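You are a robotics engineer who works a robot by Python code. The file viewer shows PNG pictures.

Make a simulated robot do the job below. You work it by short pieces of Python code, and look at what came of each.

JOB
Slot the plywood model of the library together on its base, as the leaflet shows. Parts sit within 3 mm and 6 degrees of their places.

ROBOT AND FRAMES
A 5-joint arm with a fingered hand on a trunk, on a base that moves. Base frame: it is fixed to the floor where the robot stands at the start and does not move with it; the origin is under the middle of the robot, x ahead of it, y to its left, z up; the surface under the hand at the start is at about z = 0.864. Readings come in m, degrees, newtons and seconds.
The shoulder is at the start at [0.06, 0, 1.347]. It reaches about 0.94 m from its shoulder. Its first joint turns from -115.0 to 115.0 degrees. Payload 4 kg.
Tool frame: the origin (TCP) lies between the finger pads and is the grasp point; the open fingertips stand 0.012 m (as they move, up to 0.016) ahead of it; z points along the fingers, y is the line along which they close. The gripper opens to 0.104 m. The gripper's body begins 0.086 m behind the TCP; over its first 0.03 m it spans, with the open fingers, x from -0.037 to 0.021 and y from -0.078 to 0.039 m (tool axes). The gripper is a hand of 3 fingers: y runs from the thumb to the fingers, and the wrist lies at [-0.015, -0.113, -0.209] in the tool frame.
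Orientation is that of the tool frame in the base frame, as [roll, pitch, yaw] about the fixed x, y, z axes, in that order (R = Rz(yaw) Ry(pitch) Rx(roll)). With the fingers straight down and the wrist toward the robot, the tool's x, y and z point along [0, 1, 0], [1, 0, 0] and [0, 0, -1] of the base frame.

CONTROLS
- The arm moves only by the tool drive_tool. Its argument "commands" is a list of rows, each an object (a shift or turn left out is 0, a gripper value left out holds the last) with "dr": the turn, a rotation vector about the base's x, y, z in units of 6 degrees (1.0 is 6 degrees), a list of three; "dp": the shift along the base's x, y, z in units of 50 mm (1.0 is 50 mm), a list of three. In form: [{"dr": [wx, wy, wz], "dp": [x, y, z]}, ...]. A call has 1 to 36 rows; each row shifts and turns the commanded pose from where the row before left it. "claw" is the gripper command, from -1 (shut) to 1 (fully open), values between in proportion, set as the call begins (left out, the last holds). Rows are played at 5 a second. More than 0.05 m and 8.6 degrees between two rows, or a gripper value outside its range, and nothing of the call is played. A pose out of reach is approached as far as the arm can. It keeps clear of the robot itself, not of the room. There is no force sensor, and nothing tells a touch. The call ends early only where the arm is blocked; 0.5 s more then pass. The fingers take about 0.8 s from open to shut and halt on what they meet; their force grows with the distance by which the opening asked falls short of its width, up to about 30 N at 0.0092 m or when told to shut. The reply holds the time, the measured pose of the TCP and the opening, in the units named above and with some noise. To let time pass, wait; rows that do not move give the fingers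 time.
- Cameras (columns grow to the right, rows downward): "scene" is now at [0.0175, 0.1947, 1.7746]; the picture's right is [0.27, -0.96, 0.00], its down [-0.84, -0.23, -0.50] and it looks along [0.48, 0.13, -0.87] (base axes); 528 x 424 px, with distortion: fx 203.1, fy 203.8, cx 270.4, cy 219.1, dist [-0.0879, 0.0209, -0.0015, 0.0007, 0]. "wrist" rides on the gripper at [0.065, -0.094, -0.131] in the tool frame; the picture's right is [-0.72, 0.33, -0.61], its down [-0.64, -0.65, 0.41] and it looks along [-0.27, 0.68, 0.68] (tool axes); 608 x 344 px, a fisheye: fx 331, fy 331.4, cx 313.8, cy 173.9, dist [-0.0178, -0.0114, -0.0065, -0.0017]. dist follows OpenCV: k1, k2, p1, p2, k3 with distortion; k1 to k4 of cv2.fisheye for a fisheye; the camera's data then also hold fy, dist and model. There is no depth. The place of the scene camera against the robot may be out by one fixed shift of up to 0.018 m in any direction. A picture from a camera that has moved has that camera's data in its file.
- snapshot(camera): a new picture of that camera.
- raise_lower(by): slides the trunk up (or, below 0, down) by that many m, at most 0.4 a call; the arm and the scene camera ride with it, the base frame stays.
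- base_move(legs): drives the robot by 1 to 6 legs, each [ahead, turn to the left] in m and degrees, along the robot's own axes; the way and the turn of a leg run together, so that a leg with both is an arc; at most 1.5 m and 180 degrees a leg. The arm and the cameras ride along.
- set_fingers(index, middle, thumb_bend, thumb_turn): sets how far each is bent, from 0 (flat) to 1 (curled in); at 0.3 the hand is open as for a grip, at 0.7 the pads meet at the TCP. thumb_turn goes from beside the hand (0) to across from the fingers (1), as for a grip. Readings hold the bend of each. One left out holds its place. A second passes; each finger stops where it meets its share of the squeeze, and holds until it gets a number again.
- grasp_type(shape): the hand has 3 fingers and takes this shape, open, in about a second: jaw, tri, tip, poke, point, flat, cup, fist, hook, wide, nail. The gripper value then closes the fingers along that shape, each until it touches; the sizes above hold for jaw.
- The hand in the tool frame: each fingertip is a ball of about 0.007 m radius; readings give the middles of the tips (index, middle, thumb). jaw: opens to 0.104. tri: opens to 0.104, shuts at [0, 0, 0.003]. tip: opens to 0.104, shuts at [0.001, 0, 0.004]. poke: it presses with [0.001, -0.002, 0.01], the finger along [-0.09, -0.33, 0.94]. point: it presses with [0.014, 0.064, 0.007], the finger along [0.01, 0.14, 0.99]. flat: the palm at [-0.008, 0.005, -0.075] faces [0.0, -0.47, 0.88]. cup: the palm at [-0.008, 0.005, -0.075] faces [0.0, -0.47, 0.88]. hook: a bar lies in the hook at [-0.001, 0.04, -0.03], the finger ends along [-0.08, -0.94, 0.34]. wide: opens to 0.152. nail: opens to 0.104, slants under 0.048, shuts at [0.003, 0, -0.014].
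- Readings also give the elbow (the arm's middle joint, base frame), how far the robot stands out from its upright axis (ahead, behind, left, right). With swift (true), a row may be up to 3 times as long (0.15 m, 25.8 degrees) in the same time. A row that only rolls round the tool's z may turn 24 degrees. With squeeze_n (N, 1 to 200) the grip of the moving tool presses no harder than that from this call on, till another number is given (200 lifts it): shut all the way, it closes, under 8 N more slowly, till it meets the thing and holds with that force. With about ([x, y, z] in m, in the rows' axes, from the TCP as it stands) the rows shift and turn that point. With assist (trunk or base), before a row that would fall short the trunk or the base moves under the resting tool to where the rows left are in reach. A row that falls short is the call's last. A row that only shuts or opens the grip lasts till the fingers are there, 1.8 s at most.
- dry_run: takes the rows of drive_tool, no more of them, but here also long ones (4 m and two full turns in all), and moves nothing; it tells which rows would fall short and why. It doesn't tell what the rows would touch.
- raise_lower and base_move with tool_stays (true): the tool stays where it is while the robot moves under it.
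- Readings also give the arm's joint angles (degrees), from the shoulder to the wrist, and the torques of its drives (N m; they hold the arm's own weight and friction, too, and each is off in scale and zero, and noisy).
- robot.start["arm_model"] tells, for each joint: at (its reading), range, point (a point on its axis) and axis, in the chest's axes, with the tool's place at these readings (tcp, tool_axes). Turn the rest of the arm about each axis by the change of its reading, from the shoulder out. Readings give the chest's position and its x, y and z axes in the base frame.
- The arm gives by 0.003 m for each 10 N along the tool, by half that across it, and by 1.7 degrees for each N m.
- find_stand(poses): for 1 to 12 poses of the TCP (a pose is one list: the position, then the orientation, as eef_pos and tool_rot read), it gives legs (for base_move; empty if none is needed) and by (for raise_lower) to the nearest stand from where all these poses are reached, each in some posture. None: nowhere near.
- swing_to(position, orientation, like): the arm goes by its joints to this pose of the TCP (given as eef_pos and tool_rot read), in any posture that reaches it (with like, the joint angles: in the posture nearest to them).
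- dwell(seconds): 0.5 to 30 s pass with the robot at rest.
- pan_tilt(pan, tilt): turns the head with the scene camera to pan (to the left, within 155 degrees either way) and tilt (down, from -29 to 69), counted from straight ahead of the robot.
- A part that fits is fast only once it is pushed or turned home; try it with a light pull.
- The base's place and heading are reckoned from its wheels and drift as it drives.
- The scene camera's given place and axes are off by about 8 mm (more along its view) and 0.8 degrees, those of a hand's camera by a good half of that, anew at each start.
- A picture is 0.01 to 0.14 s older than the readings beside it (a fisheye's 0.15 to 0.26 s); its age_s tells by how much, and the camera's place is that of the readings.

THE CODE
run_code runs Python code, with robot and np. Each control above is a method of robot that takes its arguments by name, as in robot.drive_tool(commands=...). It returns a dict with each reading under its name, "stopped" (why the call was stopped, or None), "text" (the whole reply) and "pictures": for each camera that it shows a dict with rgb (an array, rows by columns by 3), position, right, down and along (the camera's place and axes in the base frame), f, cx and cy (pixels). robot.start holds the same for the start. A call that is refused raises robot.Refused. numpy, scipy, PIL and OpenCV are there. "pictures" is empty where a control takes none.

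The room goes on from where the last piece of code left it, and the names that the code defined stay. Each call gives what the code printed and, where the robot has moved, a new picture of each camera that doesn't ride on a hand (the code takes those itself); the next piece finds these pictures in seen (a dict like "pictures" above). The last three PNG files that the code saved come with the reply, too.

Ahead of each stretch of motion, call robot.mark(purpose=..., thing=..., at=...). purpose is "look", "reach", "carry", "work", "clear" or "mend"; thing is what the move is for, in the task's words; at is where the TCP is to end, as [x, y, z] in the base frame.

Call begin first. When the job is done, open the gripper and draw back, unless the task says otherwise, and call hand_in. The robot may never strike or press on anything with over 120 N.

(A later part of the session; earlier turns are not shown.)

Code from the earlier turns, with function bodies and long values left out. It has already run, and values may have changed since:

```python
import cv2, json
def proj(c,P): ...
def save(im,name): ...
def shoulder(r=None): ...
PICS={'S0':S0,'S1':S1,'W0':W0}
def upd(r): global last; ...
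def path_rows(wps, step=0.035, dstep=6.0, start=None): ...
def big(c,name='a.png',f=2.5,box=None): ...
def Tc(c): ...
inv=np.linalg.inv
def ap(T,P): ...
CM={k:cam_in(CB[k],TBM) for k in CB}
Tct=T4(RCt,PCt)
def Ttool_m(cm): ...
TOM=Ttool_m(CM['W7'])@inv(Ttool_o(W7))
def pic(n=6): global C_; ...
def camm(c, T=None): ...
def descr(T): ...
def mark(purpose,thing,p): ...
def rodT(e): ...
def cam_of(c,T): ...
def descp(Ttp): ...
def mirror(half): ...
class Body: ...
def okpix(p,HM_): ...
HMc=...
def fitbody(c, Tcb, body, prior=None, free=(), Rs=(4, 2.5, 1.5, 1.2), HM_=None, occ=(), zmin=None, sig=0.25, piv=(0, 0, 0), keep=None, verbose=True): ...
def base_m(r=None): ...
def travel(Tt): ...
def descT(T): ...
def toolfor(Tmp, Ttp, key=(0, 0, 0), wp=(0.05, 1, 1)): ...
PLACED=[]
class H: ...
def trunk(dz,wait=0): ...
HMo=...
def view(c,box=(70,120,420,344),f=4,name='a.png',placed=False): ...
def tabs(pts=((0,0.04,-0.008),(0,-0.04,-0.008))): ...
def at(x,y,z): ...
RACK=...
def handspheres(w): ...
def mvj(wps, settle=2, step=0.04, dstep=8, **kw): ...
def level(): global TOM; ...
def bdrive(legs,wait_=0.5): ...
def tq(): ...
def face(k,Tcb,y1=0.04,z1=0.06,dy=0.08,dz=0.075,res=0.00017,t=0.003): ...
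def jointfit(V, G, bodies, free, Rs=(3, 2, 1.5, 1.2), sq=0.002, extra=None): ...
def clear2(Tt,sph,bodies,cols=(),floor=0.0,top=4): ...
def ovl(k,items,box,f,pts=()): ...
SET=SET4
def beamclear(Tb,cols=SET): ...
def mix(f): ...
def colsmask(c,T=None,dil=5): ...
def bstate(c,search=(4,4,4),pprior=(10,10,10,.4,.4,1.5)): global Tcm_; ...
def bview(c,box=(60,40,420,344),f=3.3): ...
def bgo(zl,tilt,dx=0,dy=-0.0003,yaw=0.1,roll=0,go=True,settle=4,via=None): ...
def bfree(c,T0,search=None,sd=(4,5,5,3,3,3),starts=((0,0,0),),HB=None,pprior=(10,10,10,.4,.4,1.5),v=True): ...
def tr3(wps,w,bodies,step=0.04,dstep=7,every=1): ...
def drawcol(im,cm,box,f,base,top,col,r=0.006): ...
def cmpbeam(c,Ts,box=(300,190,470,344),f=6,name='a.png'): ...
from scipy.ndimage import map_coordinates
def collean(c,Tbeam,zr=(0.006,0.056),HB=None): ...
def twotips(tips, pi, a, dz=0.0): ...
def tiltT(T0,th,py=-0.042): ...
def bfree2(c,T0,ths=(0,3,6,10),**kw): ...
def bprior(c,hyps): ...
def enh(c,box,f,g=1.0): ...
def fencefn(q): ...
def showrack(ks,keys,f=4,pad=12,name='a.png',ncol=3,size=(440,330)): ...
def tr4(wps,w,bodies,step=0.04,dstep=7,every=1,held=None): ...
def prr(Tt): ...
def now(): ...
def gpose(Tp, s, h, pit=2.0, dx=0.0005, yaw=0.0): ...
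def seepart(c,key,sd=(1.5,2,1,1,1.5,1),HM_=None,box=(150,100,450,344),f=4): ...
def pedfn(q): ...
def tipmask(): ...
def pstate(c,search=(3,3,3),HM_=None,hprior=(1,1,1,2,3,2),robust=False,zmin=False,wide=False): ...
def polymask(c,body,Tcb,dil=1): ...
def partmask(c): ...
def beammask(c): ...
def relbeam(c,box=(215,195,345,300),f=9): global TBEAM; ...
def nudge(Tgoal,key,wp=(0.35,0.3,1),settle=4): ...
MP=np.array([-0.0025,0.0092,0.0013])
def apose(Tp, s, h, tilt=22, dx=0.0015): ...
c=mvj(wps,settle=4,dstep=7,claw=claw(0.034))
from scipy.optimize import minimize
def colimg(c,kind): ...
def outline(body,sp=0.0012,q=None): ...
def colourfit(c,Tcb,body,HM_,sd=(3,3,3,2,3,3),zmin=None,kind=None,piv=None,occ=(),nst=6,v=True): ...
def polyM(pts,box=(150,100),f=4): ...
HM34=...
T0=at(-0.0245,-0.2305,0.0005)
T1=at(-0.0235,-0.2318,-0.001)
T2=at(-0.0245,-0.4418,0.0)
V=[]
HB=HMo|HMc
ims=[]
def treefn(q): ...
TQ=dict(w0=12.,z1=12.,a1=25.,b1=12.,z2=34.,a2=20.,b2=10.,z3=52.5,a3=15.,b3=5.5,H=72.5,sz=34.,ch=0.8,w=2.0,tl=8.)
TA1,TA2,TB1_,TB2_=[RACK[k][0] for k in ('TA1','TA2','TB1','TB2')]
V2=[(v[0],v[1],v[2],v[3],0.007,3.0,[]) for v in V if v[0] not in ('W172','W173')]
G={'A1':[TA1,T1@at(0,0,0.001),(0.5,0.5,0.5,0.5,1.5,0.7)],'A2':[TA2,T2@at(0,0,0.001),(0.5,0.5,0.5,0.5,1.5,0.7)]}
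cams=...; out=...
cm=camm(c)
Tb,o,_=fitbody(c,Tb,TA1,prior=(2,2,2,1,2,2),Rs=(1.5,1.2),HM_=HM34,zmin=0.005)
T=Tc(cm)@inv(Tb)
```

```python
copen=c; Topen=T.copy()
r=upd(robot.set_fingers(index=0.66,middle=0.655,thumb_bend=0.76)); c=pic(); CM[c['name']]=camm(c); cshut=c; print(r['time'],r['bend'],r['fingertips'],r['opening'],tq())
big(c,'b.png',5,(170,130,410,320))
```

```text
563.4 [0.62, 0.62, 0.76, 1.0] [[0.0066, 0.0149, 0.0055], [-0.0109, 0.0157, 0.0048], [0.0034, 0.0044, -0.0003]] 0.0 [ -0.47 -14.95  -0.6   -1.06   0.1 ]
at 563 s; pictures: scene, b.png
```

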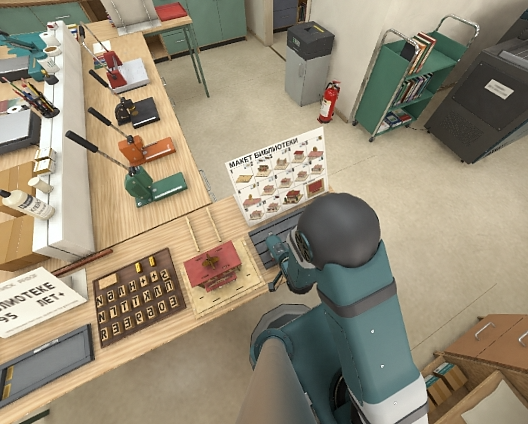

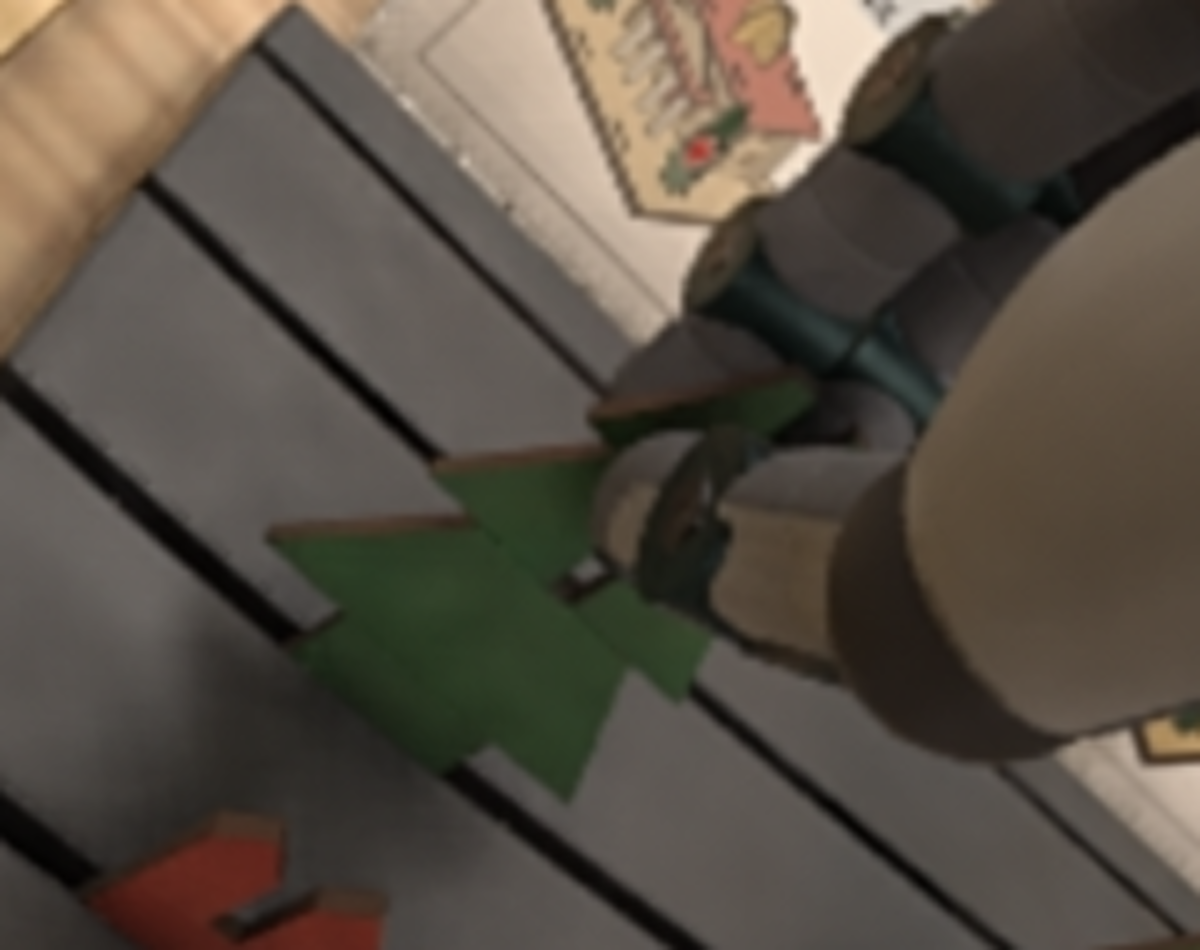

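```python
H.body=TA1; Tb0=inv(Topen)@Tc(camm(cshut))
HMa=polyM([(2200,-400),(960,10),(850,90),(835,150),(740,190),(680,290),(600,385),(700,360),(810,360),(830,400),(790,440),(740,420),(640,430),(585,490),(590,560),(680,620),(830,700),(960,775),(1200,700),(2200,1100)],box=(170,130),f=5)|(HMc&(np.arange(608)[None]>400))
Tb=colourfit(cshut,Tb0,TA1,HMa,sd=(1.5,1.5,1.5,1,2,2),zmin=0.006,nst=2); Tb,o,_=fitbody(cshut,Tb,TA1,prior=(2,2,2,1,2,2),Rs=(1.5,1.2),HM_=HMa,zmin=0.006); print('shut',descp(Tct@inv(Tb)),descT(Tc(camm(cshut))@inv(Tb))); H.Tcb=Tb
mark('carry','tree A',[-0.083,0.1,0.056])
c=trunk(120,wait=0.5); CM[c['name']]=camm(c); clift=c; print(c['r']['fingertips'])
Tb=colourfit(c,H.Tcb,TA1,HMa,sd=(1.5,1.5,1.5,3,6,5),nst=5); Tb,o,_=fitbody(c,Tb,TA1,prior=(2,2,2,2,2,2),Rs=(1.5,1.2),HM_=HMa,piv=TA1.piv); H.Tcb=Tb; H.Ttp=Tct@inv(Tb); print(descp(H.Ttp),descT(Tc(camm(c))@inv(Tb))); print((ap(inv(H.Ttp),np.array(c['r']['fingertips']))*1e3).round(1).tolist())
save(ovl(c['name'],[(TA1,Tb,(0,255,255))],(195,185,355,310),8,[o]),'a.png')
```

```text
colour fit n 153 score 0.353 [ 0.8 -0.4 -0.2  0.7  0.  -0.3]
  fit tree A1 n 148 mad 0.17 e [-0.54 -0.1   0.2  -0.86 -0.13 -1.81] sd [0.38 0.28 0.32 0.19 0.33 0.31] 
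shut in hand (fwd,left,up) [-14.37   4.38 -56.04] rot xyz [ 5.4  21.99 -2.82] p [ -23.04 -231.82   -1.01] rot [-0.28  2.12 -1.85]
W264 t 565.9   trunk 120 read 119.9 dJ [ 0.  -0.1  0.   0.1  0.1] tq [-0.36, -14.92, -0.54, -1.02, 0.07]
[[0.0058, 0.0146, 0.0047], [-0.0118, 0.0143, 0.0038], [0.0014, 0.0045, -0.0034]]
  colour fit n 191 score 0.311 [ 1.2 -0.7  1.5  2.   3.7 -1.4]
  fit tree A1 n 175 mad 0.24 e [-1.16  0.41  0.21 -0.59 -0.77 -1.9 ] sd [0.5  0.2  0.23 0.17 0.34 0.3 ] 
in hand (fwd,left,up) [-16.17   5.32 -53.11] rot xyz [ 6.14 25.08 -6.24] p [ -25.9  -229.48  121.21] rot [ 0.88  5.09 -5.28]
[[6.9, 8.3, 56.3], [7.7, -9.1, 59.3], [-5.3, 3.3, 60.0]]
at 566 s; pictures: scene, a.png
```

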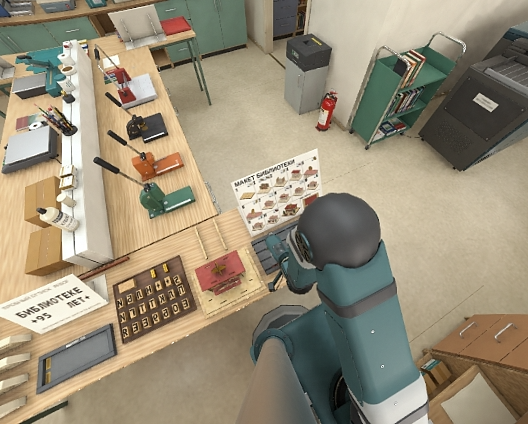

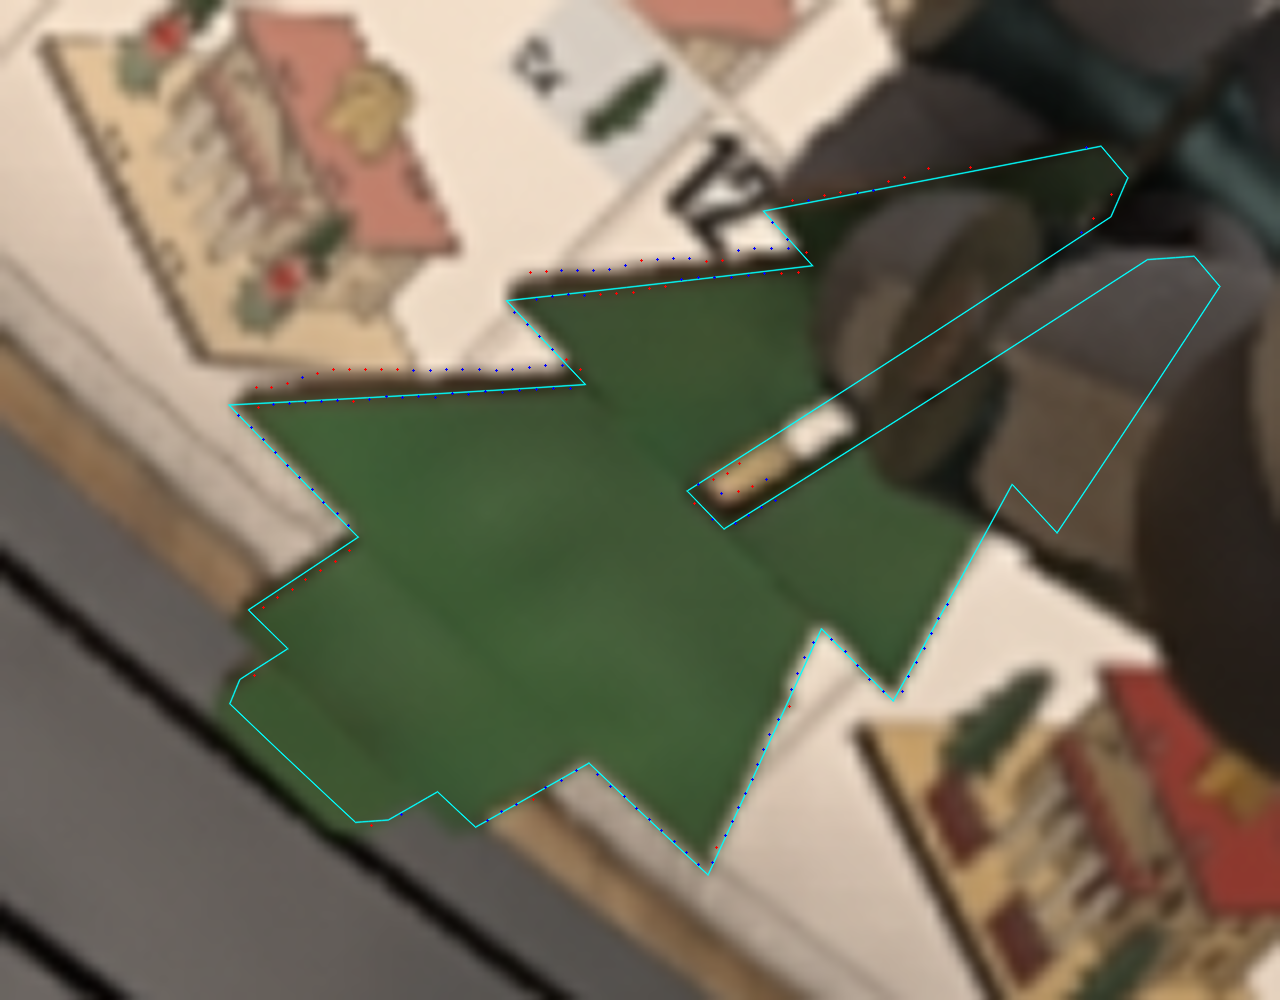

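```python
TREES=[TA1,TA2,TB1_,TB2_]
for b in TREES: b.q.update(w0=12.,z1=14.,a1=25.,b1=12.,z2=36.,a2=20.,b2=10.,z3=54.,a3=15.,b3=6.,H=74.,sz=36.,ch=1.2,w=1.9,tl=8.); b.piv=(0,0,0.058)
Ttp0=H.Ttp@at(0,0,-0.0018)
V3=[(v[0],v[1],v[2],v[3],0.007,3.0,[]) for v in V if v[0] not in ('W172','W173')]+[(c['name'],Tct,'hand',HMa,None,0,[]),(cshut['name'],Tc(camm(cshut)),'shut',HMa,0.007,0,[])]
G={'A1':[TA1,out['A1']@at(0,0,-0.0017),(0.5,0.5,0.5,0.5,1.5,0.7)],'A2':[TA2,out['A2']@at(0,0,-0.0017),(0.5,0.5,0.5,0.5,1.5,0.7)],'hand':[TA1,Ttp0,(2,2,2,2,2,2)],'shut':[TA1,Topen@at(0,0,-0.0017),(2,2,2,2,2,2)]}
out2,cams,O=jointfit(V3,G,TREES,['w0','z1','a1','b1','b2','z3','a3','b3','H','tl'],Rs=(3,2,1.5,1.2),sq=0.0006)
H.Ttp=out2['hand']; H.Tcb=inv(H.Ttp)@Tct; print(descp(H.Ttp),(ap(inv(H.Ttp),np.array(c['r']['fingertips']))*1e3).round(1).tolist())
save(ovl(c['name'],[(TA1,H.Tcb,(0,255,255))],(195,185,355,310),8,[O[-2]]),'a.png')
```

```text
[('W262', 'A1', 236, 0.21), ('W128', 'A1', 150, 0.26), ('W145', 'A1', 85, 0.4), ('W44', 'A1', 309, 0.25), ('W249', 'A2', 159, 0.19), ('W59', 'A2', 156, 0.17), ('W264', 'hand', 192, 0.19), ('W263', 'shut', 172, 0.17)]
{'w0': (12.12, np.float64(0.09)), 'z1': (13.9, np.float64(0.11)), 'a1': (25.13, np.float64(0.1)), 'b1': (11.99, np.float64(0.08)), 'b2': (10.18, np.float64(0.1)), 'z3': (54.13, np.float64(0.1)), 'a3': (15.1, np.float64(0.1)), 'b3': (6.13, np.float64(0.12)), 'H': (74.13, np.float64(0.22)), 'tl': (7.99, np.float64(0.24))}
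  A1 p [ -24.1  -231.5    -1.57] rot [ 0.28  0.14 -0.03] sd [0.48 0.47 0.48 0.09 0.11 0.19]
  A2 p [ -23.26 -441.94   -0.39] rot [-0.18 -1.52  0.06] sd [0.49 0.49 0.49 0.21 0.27 0.25]
  hand p [  6.13 -17.67  53.34] rot [-104.62 -116.58  -18.58] sd [0.56 0.22 0.28 0.18 0.37 0.32]
  shut p [ -24.18 -231.25   -1.91] rot [-0.14  2.3  -1.69] sd [0.6  0.29 0.37 0.21 0.38 0.34]
in hand (fwd,left,up) [-17.67   6.13 -53.34] rot xyz [ 6.34 25.24 -6.08] [[8.1, 7.8, 57.3], [8.8, -9.5, 60.2], [-4.1, 2.9, 60.9]]
at 566 s; pictures: a.png
```

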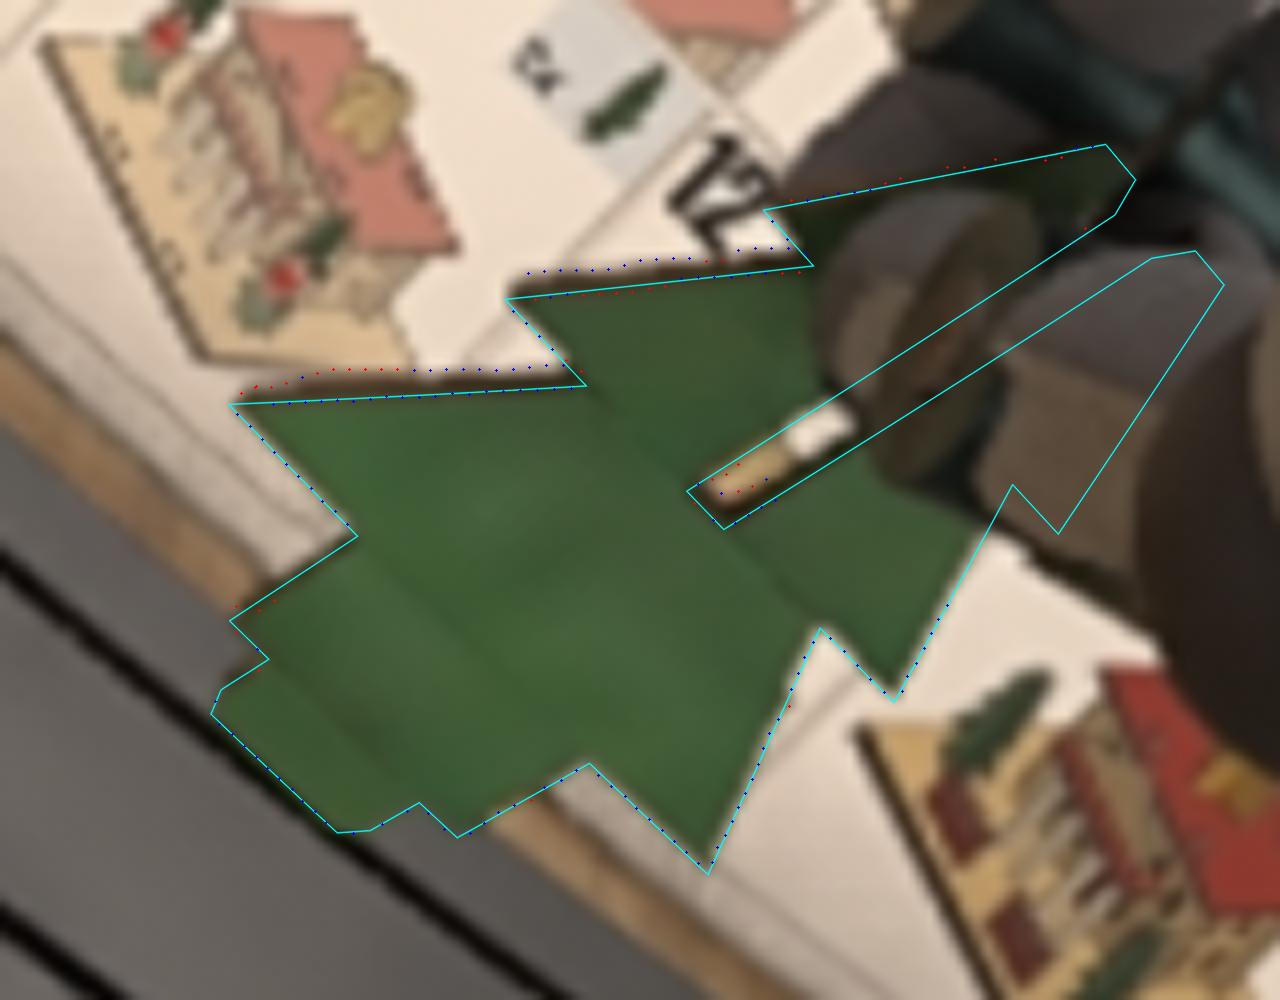

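```python
for b in TREES: b.q.update(w0=12.,z1=14.,a1=25.,b1=12.,z2=36.,a2=20.,b2=10.,z3=54.,a3=15.,b3=6.,H=74.,sz=36.,ch=1.2,w=1.9,tl=8.)
RACK['TA2']=(TA2,out2['A2']); RACK.pop('TA1'); RACK['TB1']=(TB1_,at(-0.0238,-0.3365,-0.0085)); RACK['TB2']=(TB2_,at(-0.0238,-0.547,-0.0085))
H.Tcb,H.o,_=fitbody(c,H.Tcb,TA1,prior=(2,2,2,2,2,2),Rs=(1.5,1.2),HM_=HMa,piv=TA1.piv); H.Ttp=Tct@inv(H.Tcb); print(descp(H.Ttp),(ap(inv(H.Ttp),np.array(c['r']['fingertips']))*1e3).round(1).tolist())
H.goal=at(-0.07785,0.098,0); level(); Tt=H.goal@inv(H.Ttp); print(descr(Tt),clear2(Tt,handspheres(0.018),PLACED,SET,top=3)); s=travel(Tt)
def precarry(Tt,s,dz,dx=0.0):
    h=np.radians(base_m()[2]); Tn=at(-s*np.cos(h)+dx,-s*np.sin(h),dz)@Tt; pt,rl=prr(Tn); return Tn[:3,3],pt,rl
pg,pitg,rolg=precarry(Tt,s,0.122,dx=-0.004); p0,pit,rol=now(); print(p0,pit,rol,pg,pitg,rolg)
wps=[(p0+(pg-p0)*0.2,pit+(pitg-pit)*0.2,rol+(rolg-rol)*0.2),(p0+(pg-p0)*0.85,pit+(pitg-pit)*0.85,rol+(rolg-rol)*0.85,0.025),(pg,pitg,rolg)]
rows=tr4(wps,0.018,list(RACK.values())+PLACED,held=TA1)
```

```text
fit tree A1 n 190 mad 0.18 e [-0.47  0.27  0.24 -0.17 -0.1  -0.15] sd [0.46 0.17 0.22 0.14 0.26 0.28] 
in hand (fwd,left,up) [-17.89   6.23 -52.95] rot xyz [ 6.13 25.15 -6.2 ] [[8.6, 7.6, 57.0], [9.3, -9.8, 59.9], [-3.6, 2.6, 60.7]]
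p [-83.97  98.35  55.9 ] yaw 8.06 pit 24.69 a -8.00 [(4.8, 'roof', 'middle'), (12.7, 'side wall L', 'middle'), (19.6, 'front wall', 'middle')]
travel -0.2913 wrist radial 0.223 azimuth 0.84
[-0.0286 -0.2288  0.1769] 19.96732139373411 -7.199267170002779 [-0.0808 -0.1929  0.1779] 25.14786284415561 -8.21995664060114
0 p [ -39.05 -221.61  177.11] yaw 3.36 pit 20.66 a -6.71 wd 0.317 [(129.3, 'fence 1', 'thumb')] [(84.7, 'fence 1', 'part')]
1 p [ -56.   -209.93  177.43] yaw 5.17 pit 22.30 a -7.21 wd 0.302 [(128.5, 'fence 1', 'thumb')] [(81.2, 'fence 1', 'part')]
2 p [ -72.94 -198.25  177.75] yaw 7.12 pit 23.94 a -7.74 wd 0.288 [(127.1, 'roof', 'index')] [(80.5, 'fence 1', 'part')]
3 p [ -80.76 -192.86  177.9 ] yaw 8.06 pit 24.69 a -8.00 wd 0.282 [(124.1, 'roof', 'index')] [(81.3, 'fence 1', 'part')]
would fall short: row 3, 4 (row 3: the arm would meet the robot's body; short by 0.02 m and 2.0 degrees; the last pose is in reach with the trunk moved by 0.05 m; with assist the robot looks for a place from which the rows are in reach)
at 566 s; pictures: scene
```

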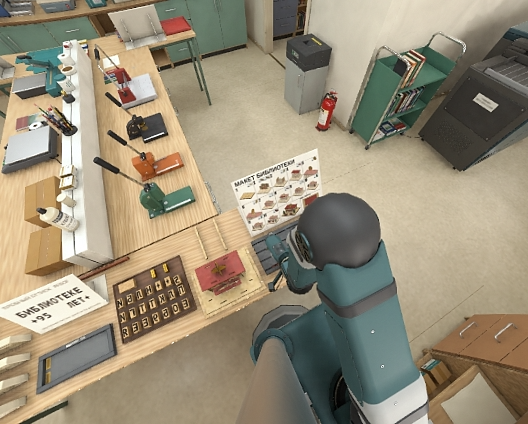

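```python
def reachtest(p,pit,rol):
    rows,_,_=path_rows([(ap(inv(TOM),p),pit,rol)],1.0,100); t=robot.dry_run(commands=rows)['text'].split('\n')[0]; return 'ok' if 'every row' in t else t[17:110]
S=ap(TOM,shoulder()); print(S)
for x,pit_ in ((-0.081,25),(-0.088,27),(-0.115,25),(-0.12,29)):
    for z in (0.16,0.14,0.12,0.10,0.07,0.04):
        print(x,pit_,round(z-S[2],3),reachtest([x,pg[1],z],pit_,-8))
```

```text
[-0.4899 -0.2088  0.4987]
-0.081 25 -0.339  row 1 (row 1: the arm would meet the robot's body; short by 0.03 m and 3.0 degrees; the last
-0.081 25 -0.359  row 1 (row 1: the arm would meet the robot's body; short by 0.032 m and 3.0 degrees; the las
-0.081 25 -0.379  row 1 (row 1: the arm would meet the robot's body; short by 0.027 m and 2.0 degrees; another
-0.081 25 -0.399 ok
-0.081 25 -0.429 ok
-0.081 25 -0.459 ok
-0.088 27 -0.339  row 1 (row 1: the arm would meet the robot's body; short by 0.039 m and 5.0 degrees; the las
-0.088 27 -0.359  row 1 (row 1: the arm would meet the robot's body; short by 0.042 m and 5.0 degrees; the las
-0.088 27 -0.379  row 1 (row 1: the arm would meet the robot's body; short by 0.041 m and 4.0 degrees; another
-0.088 27 -0.399  row 1 (row 1: the arm would meet the robot's body; short by 0.036 m and 3.0 degrees; another
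-0.088 27 -0.429 ok
-0.088 27 -0.459 ok
-0.115 25 -0.339  row 1 (row 1: the arm would meet the robot's body; short by 0.061 m and 5.0 degrees; the las
-0.115 25 -0.359  row 1 (row 1: the arm would meet the robot's body; short by 0.064 m and 4.0 degrees; the las
-0.115 25 -0.379  row 1 (row 1: the arm would meet the robot's body; short by 0.07 m and 4.0 degrees; another 
-0.115 25 -0.399  row 1 (row 1: the arm would meet the robot's body; short by 0.074 m and 4.0 degrees; another
-0.115 25 -0.429  row 1 (row 1: the arm would meet the robot's body; short by 0.072 m and 3.0 degrees; another
-0.115 25 -0.459 ok
-0.12 29 -0.339  row 1 (row 1: the arm would meet the robot's body; short by 0.068 m and 7.0 degrees; the las
-0.12 29 -0.359  row 1 (row 1: the arm would meet the robot's body; short by 0.073 m and 7.0 degrees; another
-0.12 29 -0.379  row 1 (row 1: the arm would meet the robot's body; short by 0.078 m and 7.0 degrees; another
-0.12 29 -0.399  row 1 (row 1: the arm would meet the robot's body; short by 0.083 m and 7.0 degrees; another
-0.12 29 -0.429  row 1 (row 1: the arm would meet the robot's body; short by 0.086 m and 6.0 degrees; another
-0.12 29 -0.459 ok
at 566 s; pictures: scene
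```

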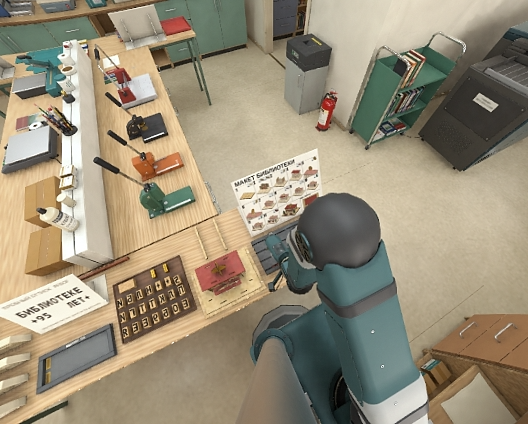

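```python
pg,pitg,rolg=precarry(Tt,s,0.122,dx=0.016); pitg=17.5
wps=[(p0+(pg-p0)*0.25,pit+(pitg-pit)*0.25,rol+(rolg-rol)*0.25),(p0+(pg-p0)*0.8,pit+(pitg-pit)*0.8,rol+(rolg-rol)*0.8,0.03),(pg,pitg,rolg)]
rows=tr4(wps,0.018,list(RACK.values())+PLACED,held=TA1)
if 'every row' in robot.dry_run(commands=rows)['text']:
    c=mvj(wps,settle=0,dstep=7); c=bdrive([(s,0)],wait_=0.5); print(c['r']['fingertips'])
    def tstate(c,HM_,search=(3,3,3),wide=False,sd=(1,1,1,1.5,2,2),zmin=False):
        level(); H.Tcb=colourfit(c,H.Tcb,H.body,HM_,sd=sd,nst=2,v=False,zmin=None if zmin is False else 0.01)
        return pstate(c,search=search,HM_=HM_,wide=wide,hprior=(1,1,1,1,1.5,1.5),zmin=zmin)
    cm=tstate(c,HMa,wide=True); view(c,(60,80,420,344),3.4,placed=False)
```

```text
0 p [ -36.66 -219.82  177.16] yaw 3.59 pit 19.01 a -6.57 wd 0.321 [(130.0, 'fence 1', 'thumb')] [(84.9, 'fence 1', 'part')]
1 p [ -54.33 -200.05  177.7 ] yaw 6.56 pit 17.61 a -6.91 wd 0.306 [(127.0, 'roof', 'index')] [(80.9, 'fence 1', 'part')]
2 p [ -60.76 -192.86  177.9 ] yaw 7.69 pit 17.10 a -7.02 wd 0.302 [(121.7, 'roof', 'index')] [(81.1, 'fence 1', 'part')]
every row is in reach
W265 t 566.8   open 0.0 J [-89.3, 47.8, 141.4, -63.9, -8.2]
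W266 t 569.6   base [ -0.4912  -0.1487 -88.5814] -> [ -0.4983   0.1531 -88.8749]
[[0.0058, 0.0146, 0.0047], [-0.0118, 0.0143, 0.0038], [0.0014, 0.0045, -0.0034]]
  wide 270 222 0.0 [-4.5  1.5  0. ]
  base [ -0.4983   0.1531 -88.8749] -> [ -0.4986   0.1552 -89.36  ]
  fit tree A1 n 189 mad 0.18 e [-0.73  0.07  0.45 -0.18  0.7  -2.67] sd [0.41 0.18 0.2  0.14 0.24 0.27] 
  scene plate:20/0.04 front wall:107/0.35 back wall:13/1.15 side wall L:72/0.42 roof:121/0.16 dome A:69/0.25 dome B:66/0.32 beam:18/0.37 e [-2.58  0.84  2.03 -0.42  0.54 -0.16] sd [0.35 0.33 0.32 0.16 0.13 0.17]
  tool p [-67.85 106.59 180.09] yaw 6.84 pit 17.87 a -6.59  vis-read [-0.4 -0.4  0.1]
   in hand (fwd,left,up) [-18.03   6.31 -52.88] rot xyz [ 6.31 25.52 -6.1 ]
   PART vs goal p [  9.16   8.69 123.87] rot [ 0.56  7.31 -0.6 ]
at 570 s; pictures: scene, a.png
```

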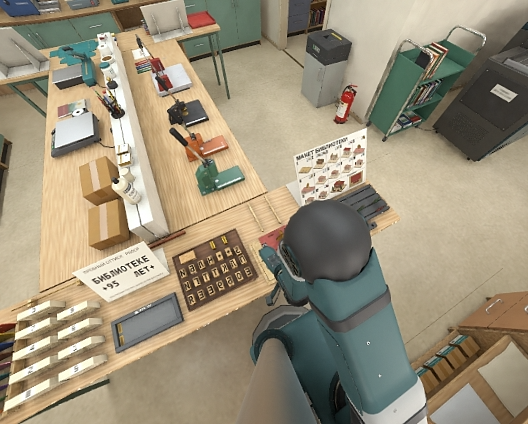

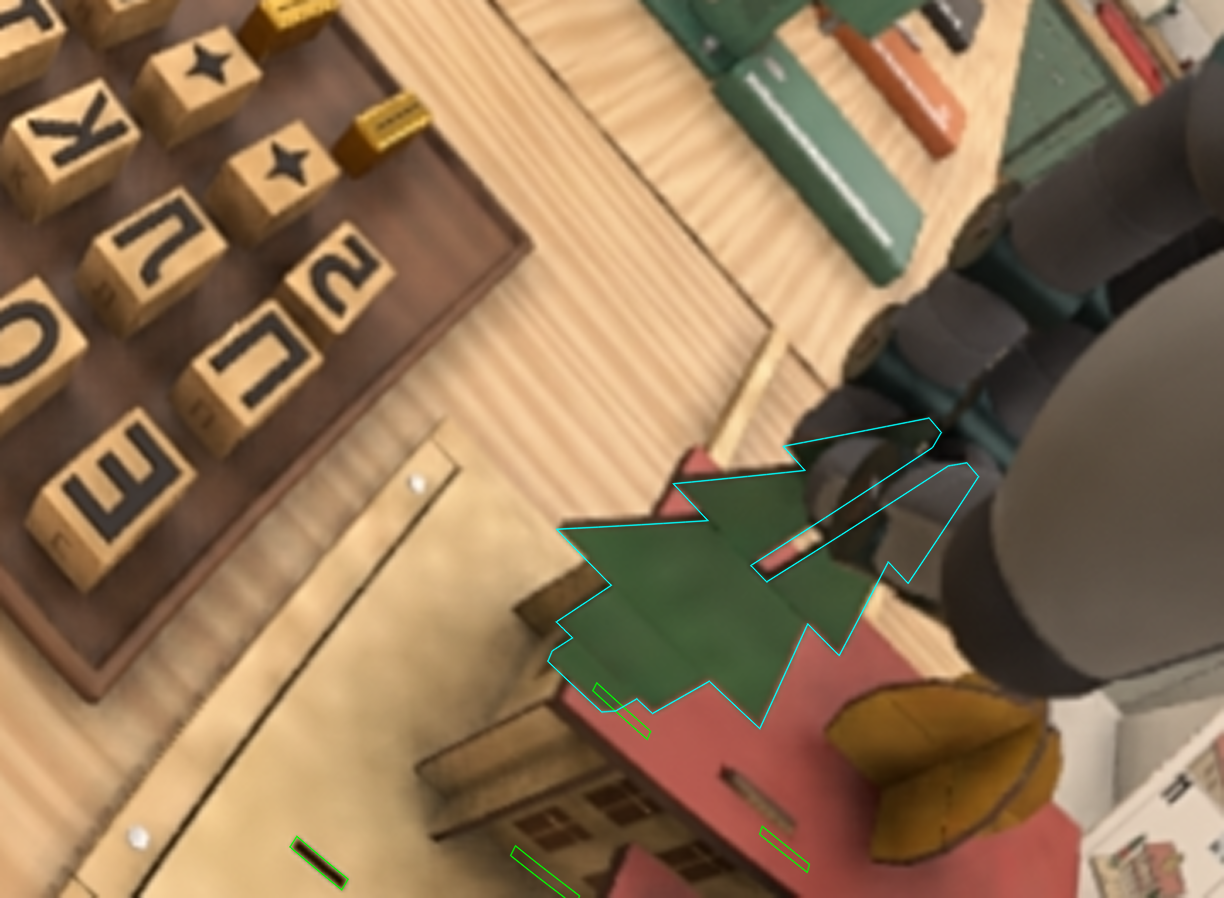

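```python
KT=(0,0,-0.008); level()
Tt,e=toolfor(at(0,0,0.012)@H.goal,H.Ttp,KT,wp=(0.5,0.5,1)); print(descr(Tt),e.round(2)); pitg,rolg=prr(Tt); pg=Tt[:3,3]; p0,pit,rol=now(); print(p0,pit,rol,pitg,rolg)
wps=[(p0+[-0.003,-0.001,-0.015],pit,rol),([pg[0]+0.005,pg[1]+0.003,0.125],19,rolg,0.03),([pg[0]-0.001,pg[1],0.095],23,rolg,0.03),(pg+[-0.001,0,0.008],pitg,rolg),(pg,pitg,rolg)]
rows=tr4(wps,0.014,PLACED,held=TA1)
```

```text
p [-84.13 100.06  67.84] yaw 8.22 pit 24.81 a -9.75 [-1.42  0.03 -0.46]
[-0.0678  0.1066  0.1801] 17.67257400351862 -8.113229832170585 25.49287609420673 -9.979671468987783
0 p [-70.85 105.59 165.09] yaw 6.83 pit 17.28 a -6.93 wd 0.307 [(72.4, 'roof', 'thumb')] [(26.4, 'roof', 'part')]
1 p [-74.99 104.33 145.04] yaw 7.54 pit 17.84 a -7.81 wd 0.315 [(54.7, 'roof', 'index')] [(24.5, 'roof', 'part')]
2 p [-79.13 103.06 125.  ] yaw 8.25 pit 18.39 a -8.71 wd 0.325 [(36.5, 'roof', 'middle')] [(23.7, 'beam', 'part')]
3 p [-82.13 101.56 110.  ] yaw 8.15 pit 20.37 a -9.02 wd 0.333 [(24.5, 'roof', 'middle')] [(16.7, 'beam', 'part')]
4 p [-85.13 100.06  95.  ] yaw 8.05 pit 22.35 a -9.34 wd 0.343 [(16.1, 'roof', 'middle')] [(17.1, 'beam', 'part')]
5 p [-85.13 100.06  75.84] yaw 8.22 pit 24.81 a -9.75 wd 0.360 [(11.3, 'roof', 'middle')] [(10.3, 'floor', 'part')]
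6 p [-84.13 100.06  67.84] yaw 8.22 pit 24.81 a -9.75 wd 0.367 [(9.0, 'roof', 'middle')] [(2.3, 'floor', 'part')]
every row is in reach
at 570 s; pictures: scene
```

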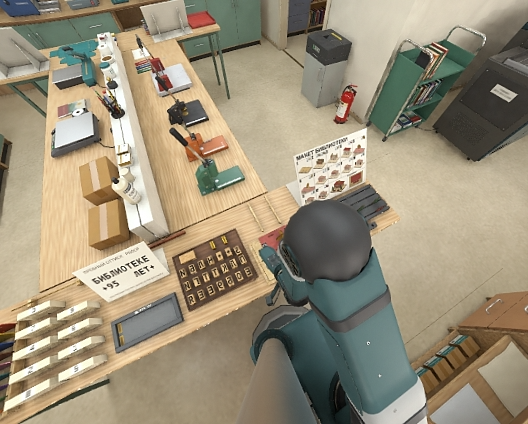

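```python
mark('carry','left tree A',wps[-1][0]); c=mvj(wps,settle=4,dstep=7)
tstate(c,HMa); tabs(((0,0.008,-0.008),(0,-0.008,-0.008),(0,0,0.07)))
```

```text
W267 t 571.9   open 0.0 J [-88.6, 76.3, 129.2, -87.9, -9.9]
  fit tree A1 n 183 mad 0.18 e [-0.24  0.36  0.05 -0.24  0.57 -0.49] sd [0.47 0.17 0.24 0.15 0.26 0.34] 
  scene plate:31/0.08 front wall:55/0.15 back wall:26/0.88 side wall L:1/0.44 roof:71/0.20 beam:66/0.16 pediment:66/0.78 e [-0.68 -0.53 -0.58 -0.22  0.64  0.17] sd [0.42 0.4  0.24 0.13 0.13 0.2 ]
  tool p [-83.3  100.27  66.54] yaw 7.91 pit 25.40 a -9.52 vis-aim [ 0.82  0.21 -1.3 ] [ 0.29 -0.55 -0.21] vis-read [ 2.2 -0.5 -1. ]
   in hand (fwd,left,up) [-17.78   6.18 -52.91] rot xyz [ 6.05 25.25 -6.29]
   PART vs goal p [ 1.6   0.56 10.86] rot [-1.32 -0.8  -0.91]
   keys [[1.84, 0.38, 10.67], [1.58, 0.38, 11.04], [0.63, 2.19, 10.83]]
at 572 s; pictures: scene
```

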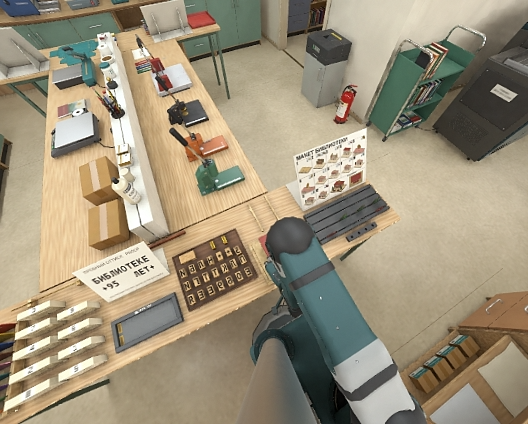

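```python
big(c,'a.png',2); view(c,box=(130,120,400,344),f=5,name='b.png',placed=True)
```

```text
at 572 s; pictures: a.png, b.png
```

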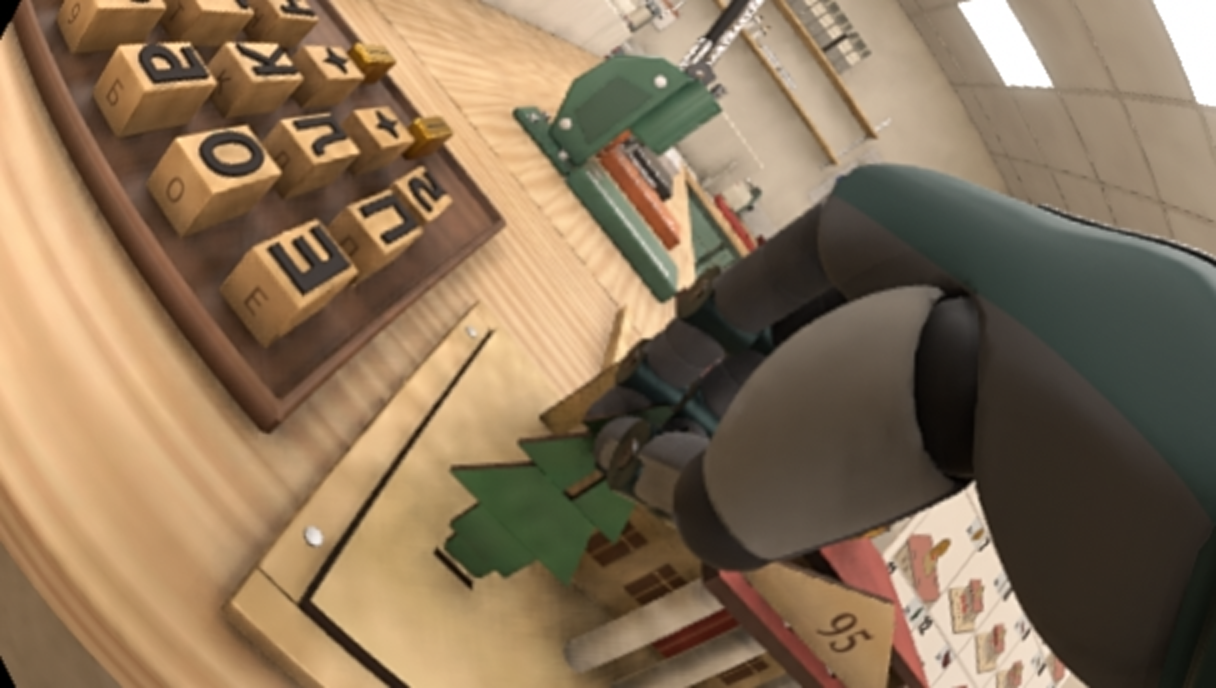

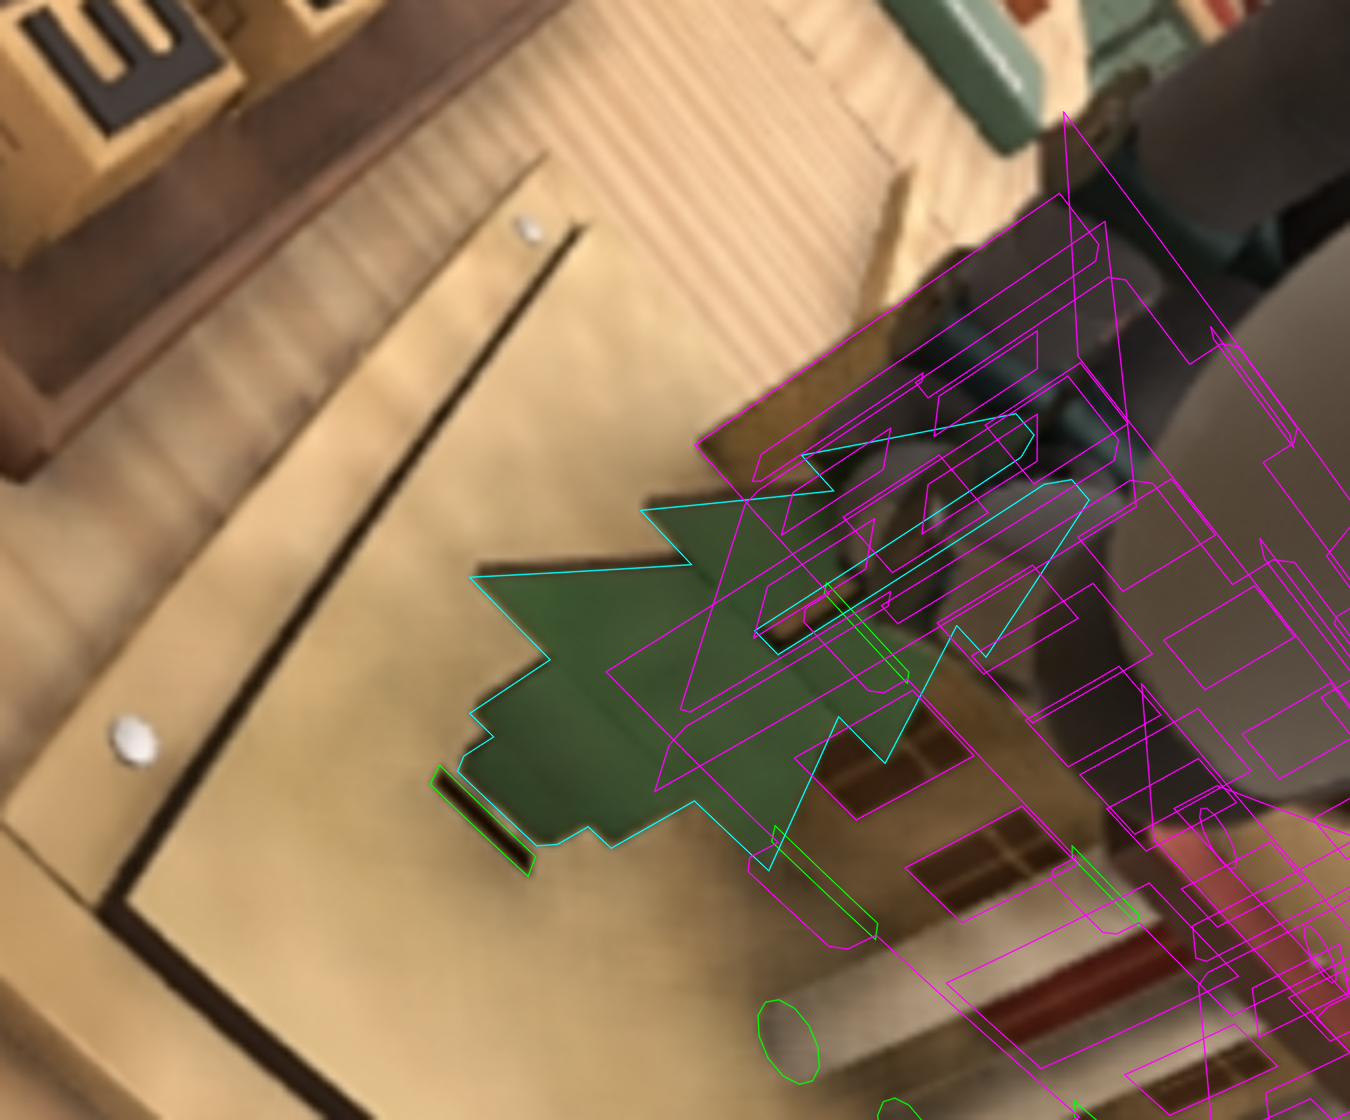

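```python
def tipmid(c):
    P=ap(inv(H.Ttp),np.array(c['r']['fingertips']))*1e3; print('  tips in part',P.round(1).tolist(),'mid %.2f'%((P[:2,0].mean()+P[2,0])/2)); return P
tipmid(c)
for i in range(3):
    c=pic(); tstate(c,HMa); tabs(((0,0.008,-0.008),(0,-0.008,-0.008))); tipmid(c)
```

```text
tips in part [[8.4, 7.6, 57.0], [9.2, -9.8, 59.9], [-3.8, 2.5, 60.6]] mid 2.48
  fit tree A1 n 184 mad 0.18 e [-0.16  0.31  0.04 -0.21  0.64 -0.41] sd [0.46 0.17 0.24 0.15 0.26 0.34] 
  scene plate:31/0.07 front wall:56/0.19 back wall:27/0.91 side wall L:2/0.29 roof:69/0.18 beam:62/0.15 pediment:61/0.86 e [ 1.18 -1.2  -1.47 -0.14  0.59  0.04] sd [0.41 0.39 0.25 0.14 0.14 0.19]
  tool p [-83.09 100.36  66.41] yaw 7.89 pit 25.34 a -9.59  vis-read [ 0.2  0.1 -0.1]
   in hand (fwd,left,up) [-17.79   6.2  -52.87] rot xyz [ 6.06 25.23 -6.27]
   PART vs goal p [ 1.73  0.6  10.75] rot [-1.38 -0.77 -0.93]
   keys [[1.97, 0.41, 10.56], [1.71, 0.41, 10.95]]
  tips in part [[8.4, 7.5, 56.9], [9.2, -9.8, 59.8], [-3.8, 2.5, 60.5]] mid 2.52
  fit tree A1 n 181 mad 0.17 e [-0.17  0.33  0.04 -0.23  0.57 -0.38] sd [0.47 0.17 0.24 0.15 0.26 0.35] 
  scene plate:32/0.07 front wall:55/0.18 back wall:26/0.92 side wall L:1/0.18 roof:72/0.19 beam:64/0.13 pediment:65/0.86 e [-0.63 -0.23 -0.66 -0.2   0.63 -0.04] sd [0.42 0.39 0.24 0.13 0.14 0.2 ]
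  tool p [-83.26 100.3   66.52] yaw 7.91 pit 25.39 a -9.53  vis-read [-0.2 -0.1  0.1]
   in hand (fwd,left,up) [-17.79   6.18 -52.88] rot xyz [ 6.06 25.26 -6.24]
   PART vs goal p [ 1.61  0.59 10.85] rot [-1.34 -0.78 -0.86]
   keys [[1.84, 0.4, 10.67], [1.6, 0.41, 11.04]]
  tips in part [[8.4, 7.5, 56.9], [9.2, -9.8, 59.8], [-3.8, 2.5, 60.5]] mid 2.48
  fit tree A1 n 181 mad 0.18 e [-0.11  0.27  0.04 -0.17  0.67 -0.39] sd [0.46 0.17 0.24 0.15 0.26 0.34] 
  scene plate:31/0.07 front wall:54/0.16 back wall:26/0.98 side wall L:1/0.27 roof:72/0.18 beam:66/0.14 pediment:63/0.82 e [-0.72 -0.3  -0.6  -0.22  0.65 -0.02] sd [0.41 0.38 0.23 0.13 0.13 0.19]
  tool p [-83.35 100.31  66.56] yaw 7.93 pit 25.41 a -9.51  vis-read [-0.1  0.   0. ]
   in hand (fwd,left,up) [-17.79   6.18 -52.88] rot xyz [ 6.05 25.26 -6.28]
   PART vs goal p [ 1.55  0.62 10.9 ] rot [-1.32 -0.81 -0.88]
   keys [[1.79, 0.43, 10.72], [1.54, 0.44, 11.08]]
  tips in part [[8.4, 7.5, 57.0], [9.2, -9.8, 59.8], [-3.8, 2.5, 60.6]] mid 2.48
at 572 s; pictures: none, as the robot has not moved
```

```python
TP=((0,0.008,-0.008),(0,-0.008,-0.008))
c=nudge(at(-0.0002,0,0.0100)@H.goal,KT,wp=(0.5,0.3,1))
tstate(c,HMa); tabs(TP); tipmid(c); view(c,box=(170,200,330,330),f=8,name='b.png')
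```

```text
nudge [-0.81 -0.07 -0.8 ] -0.95 -0.5 left [-1.68  0.14 -0.54]
W271 t 573.0  tq [-0.33, -15.28, 1.76, -1.06, 0.08]
  fit tree A1 n 186 mad 0.20 e [-0.17  0.32 -0.11 -0.43  0.15 -1.  ] sd [0.49 0.18 0.25 0.17 0.3  0.33] 
  scene plate:17/0.13 front wall:55/0.12 back wall:25/0.68 side wall L:2/0.18 roof:60/0.22 beam:63/0.14 pediment:68/0.63 e [ 0.6  -1.24 -0.87 -0.17  0.65 -0.04] sd [0.46 0.43 0.28 0.15 0.14 0.2 ]
  tool p [-83.74  99.71  65.74] yaw 8.65 pit 24.38 a -10.20 vis-aim [ 0.43 -0.52 -0.02] [-0.33 -0.03  0.17] vis-read [-0.4  1.   0.2]
   in hand (fwd,left,up) [-17.77   6.15 -52.99] rot xyz [ 6.02 25.33 -6.42]
   PART vs goal p [ 0.34 -0.72  9.92] rot [-2.09  0.17 -0.57]
   keys [[0.4, -1.01, 9.63], [0.24, -1.0, 10.22]]
  tips in part [[8.2, 7.6, 57.0], [9.1, -9.8, 59.9], [-4.0, 2.6, 60.6]] mid 2.35
at 573 s; pictures: scene, b.png
```

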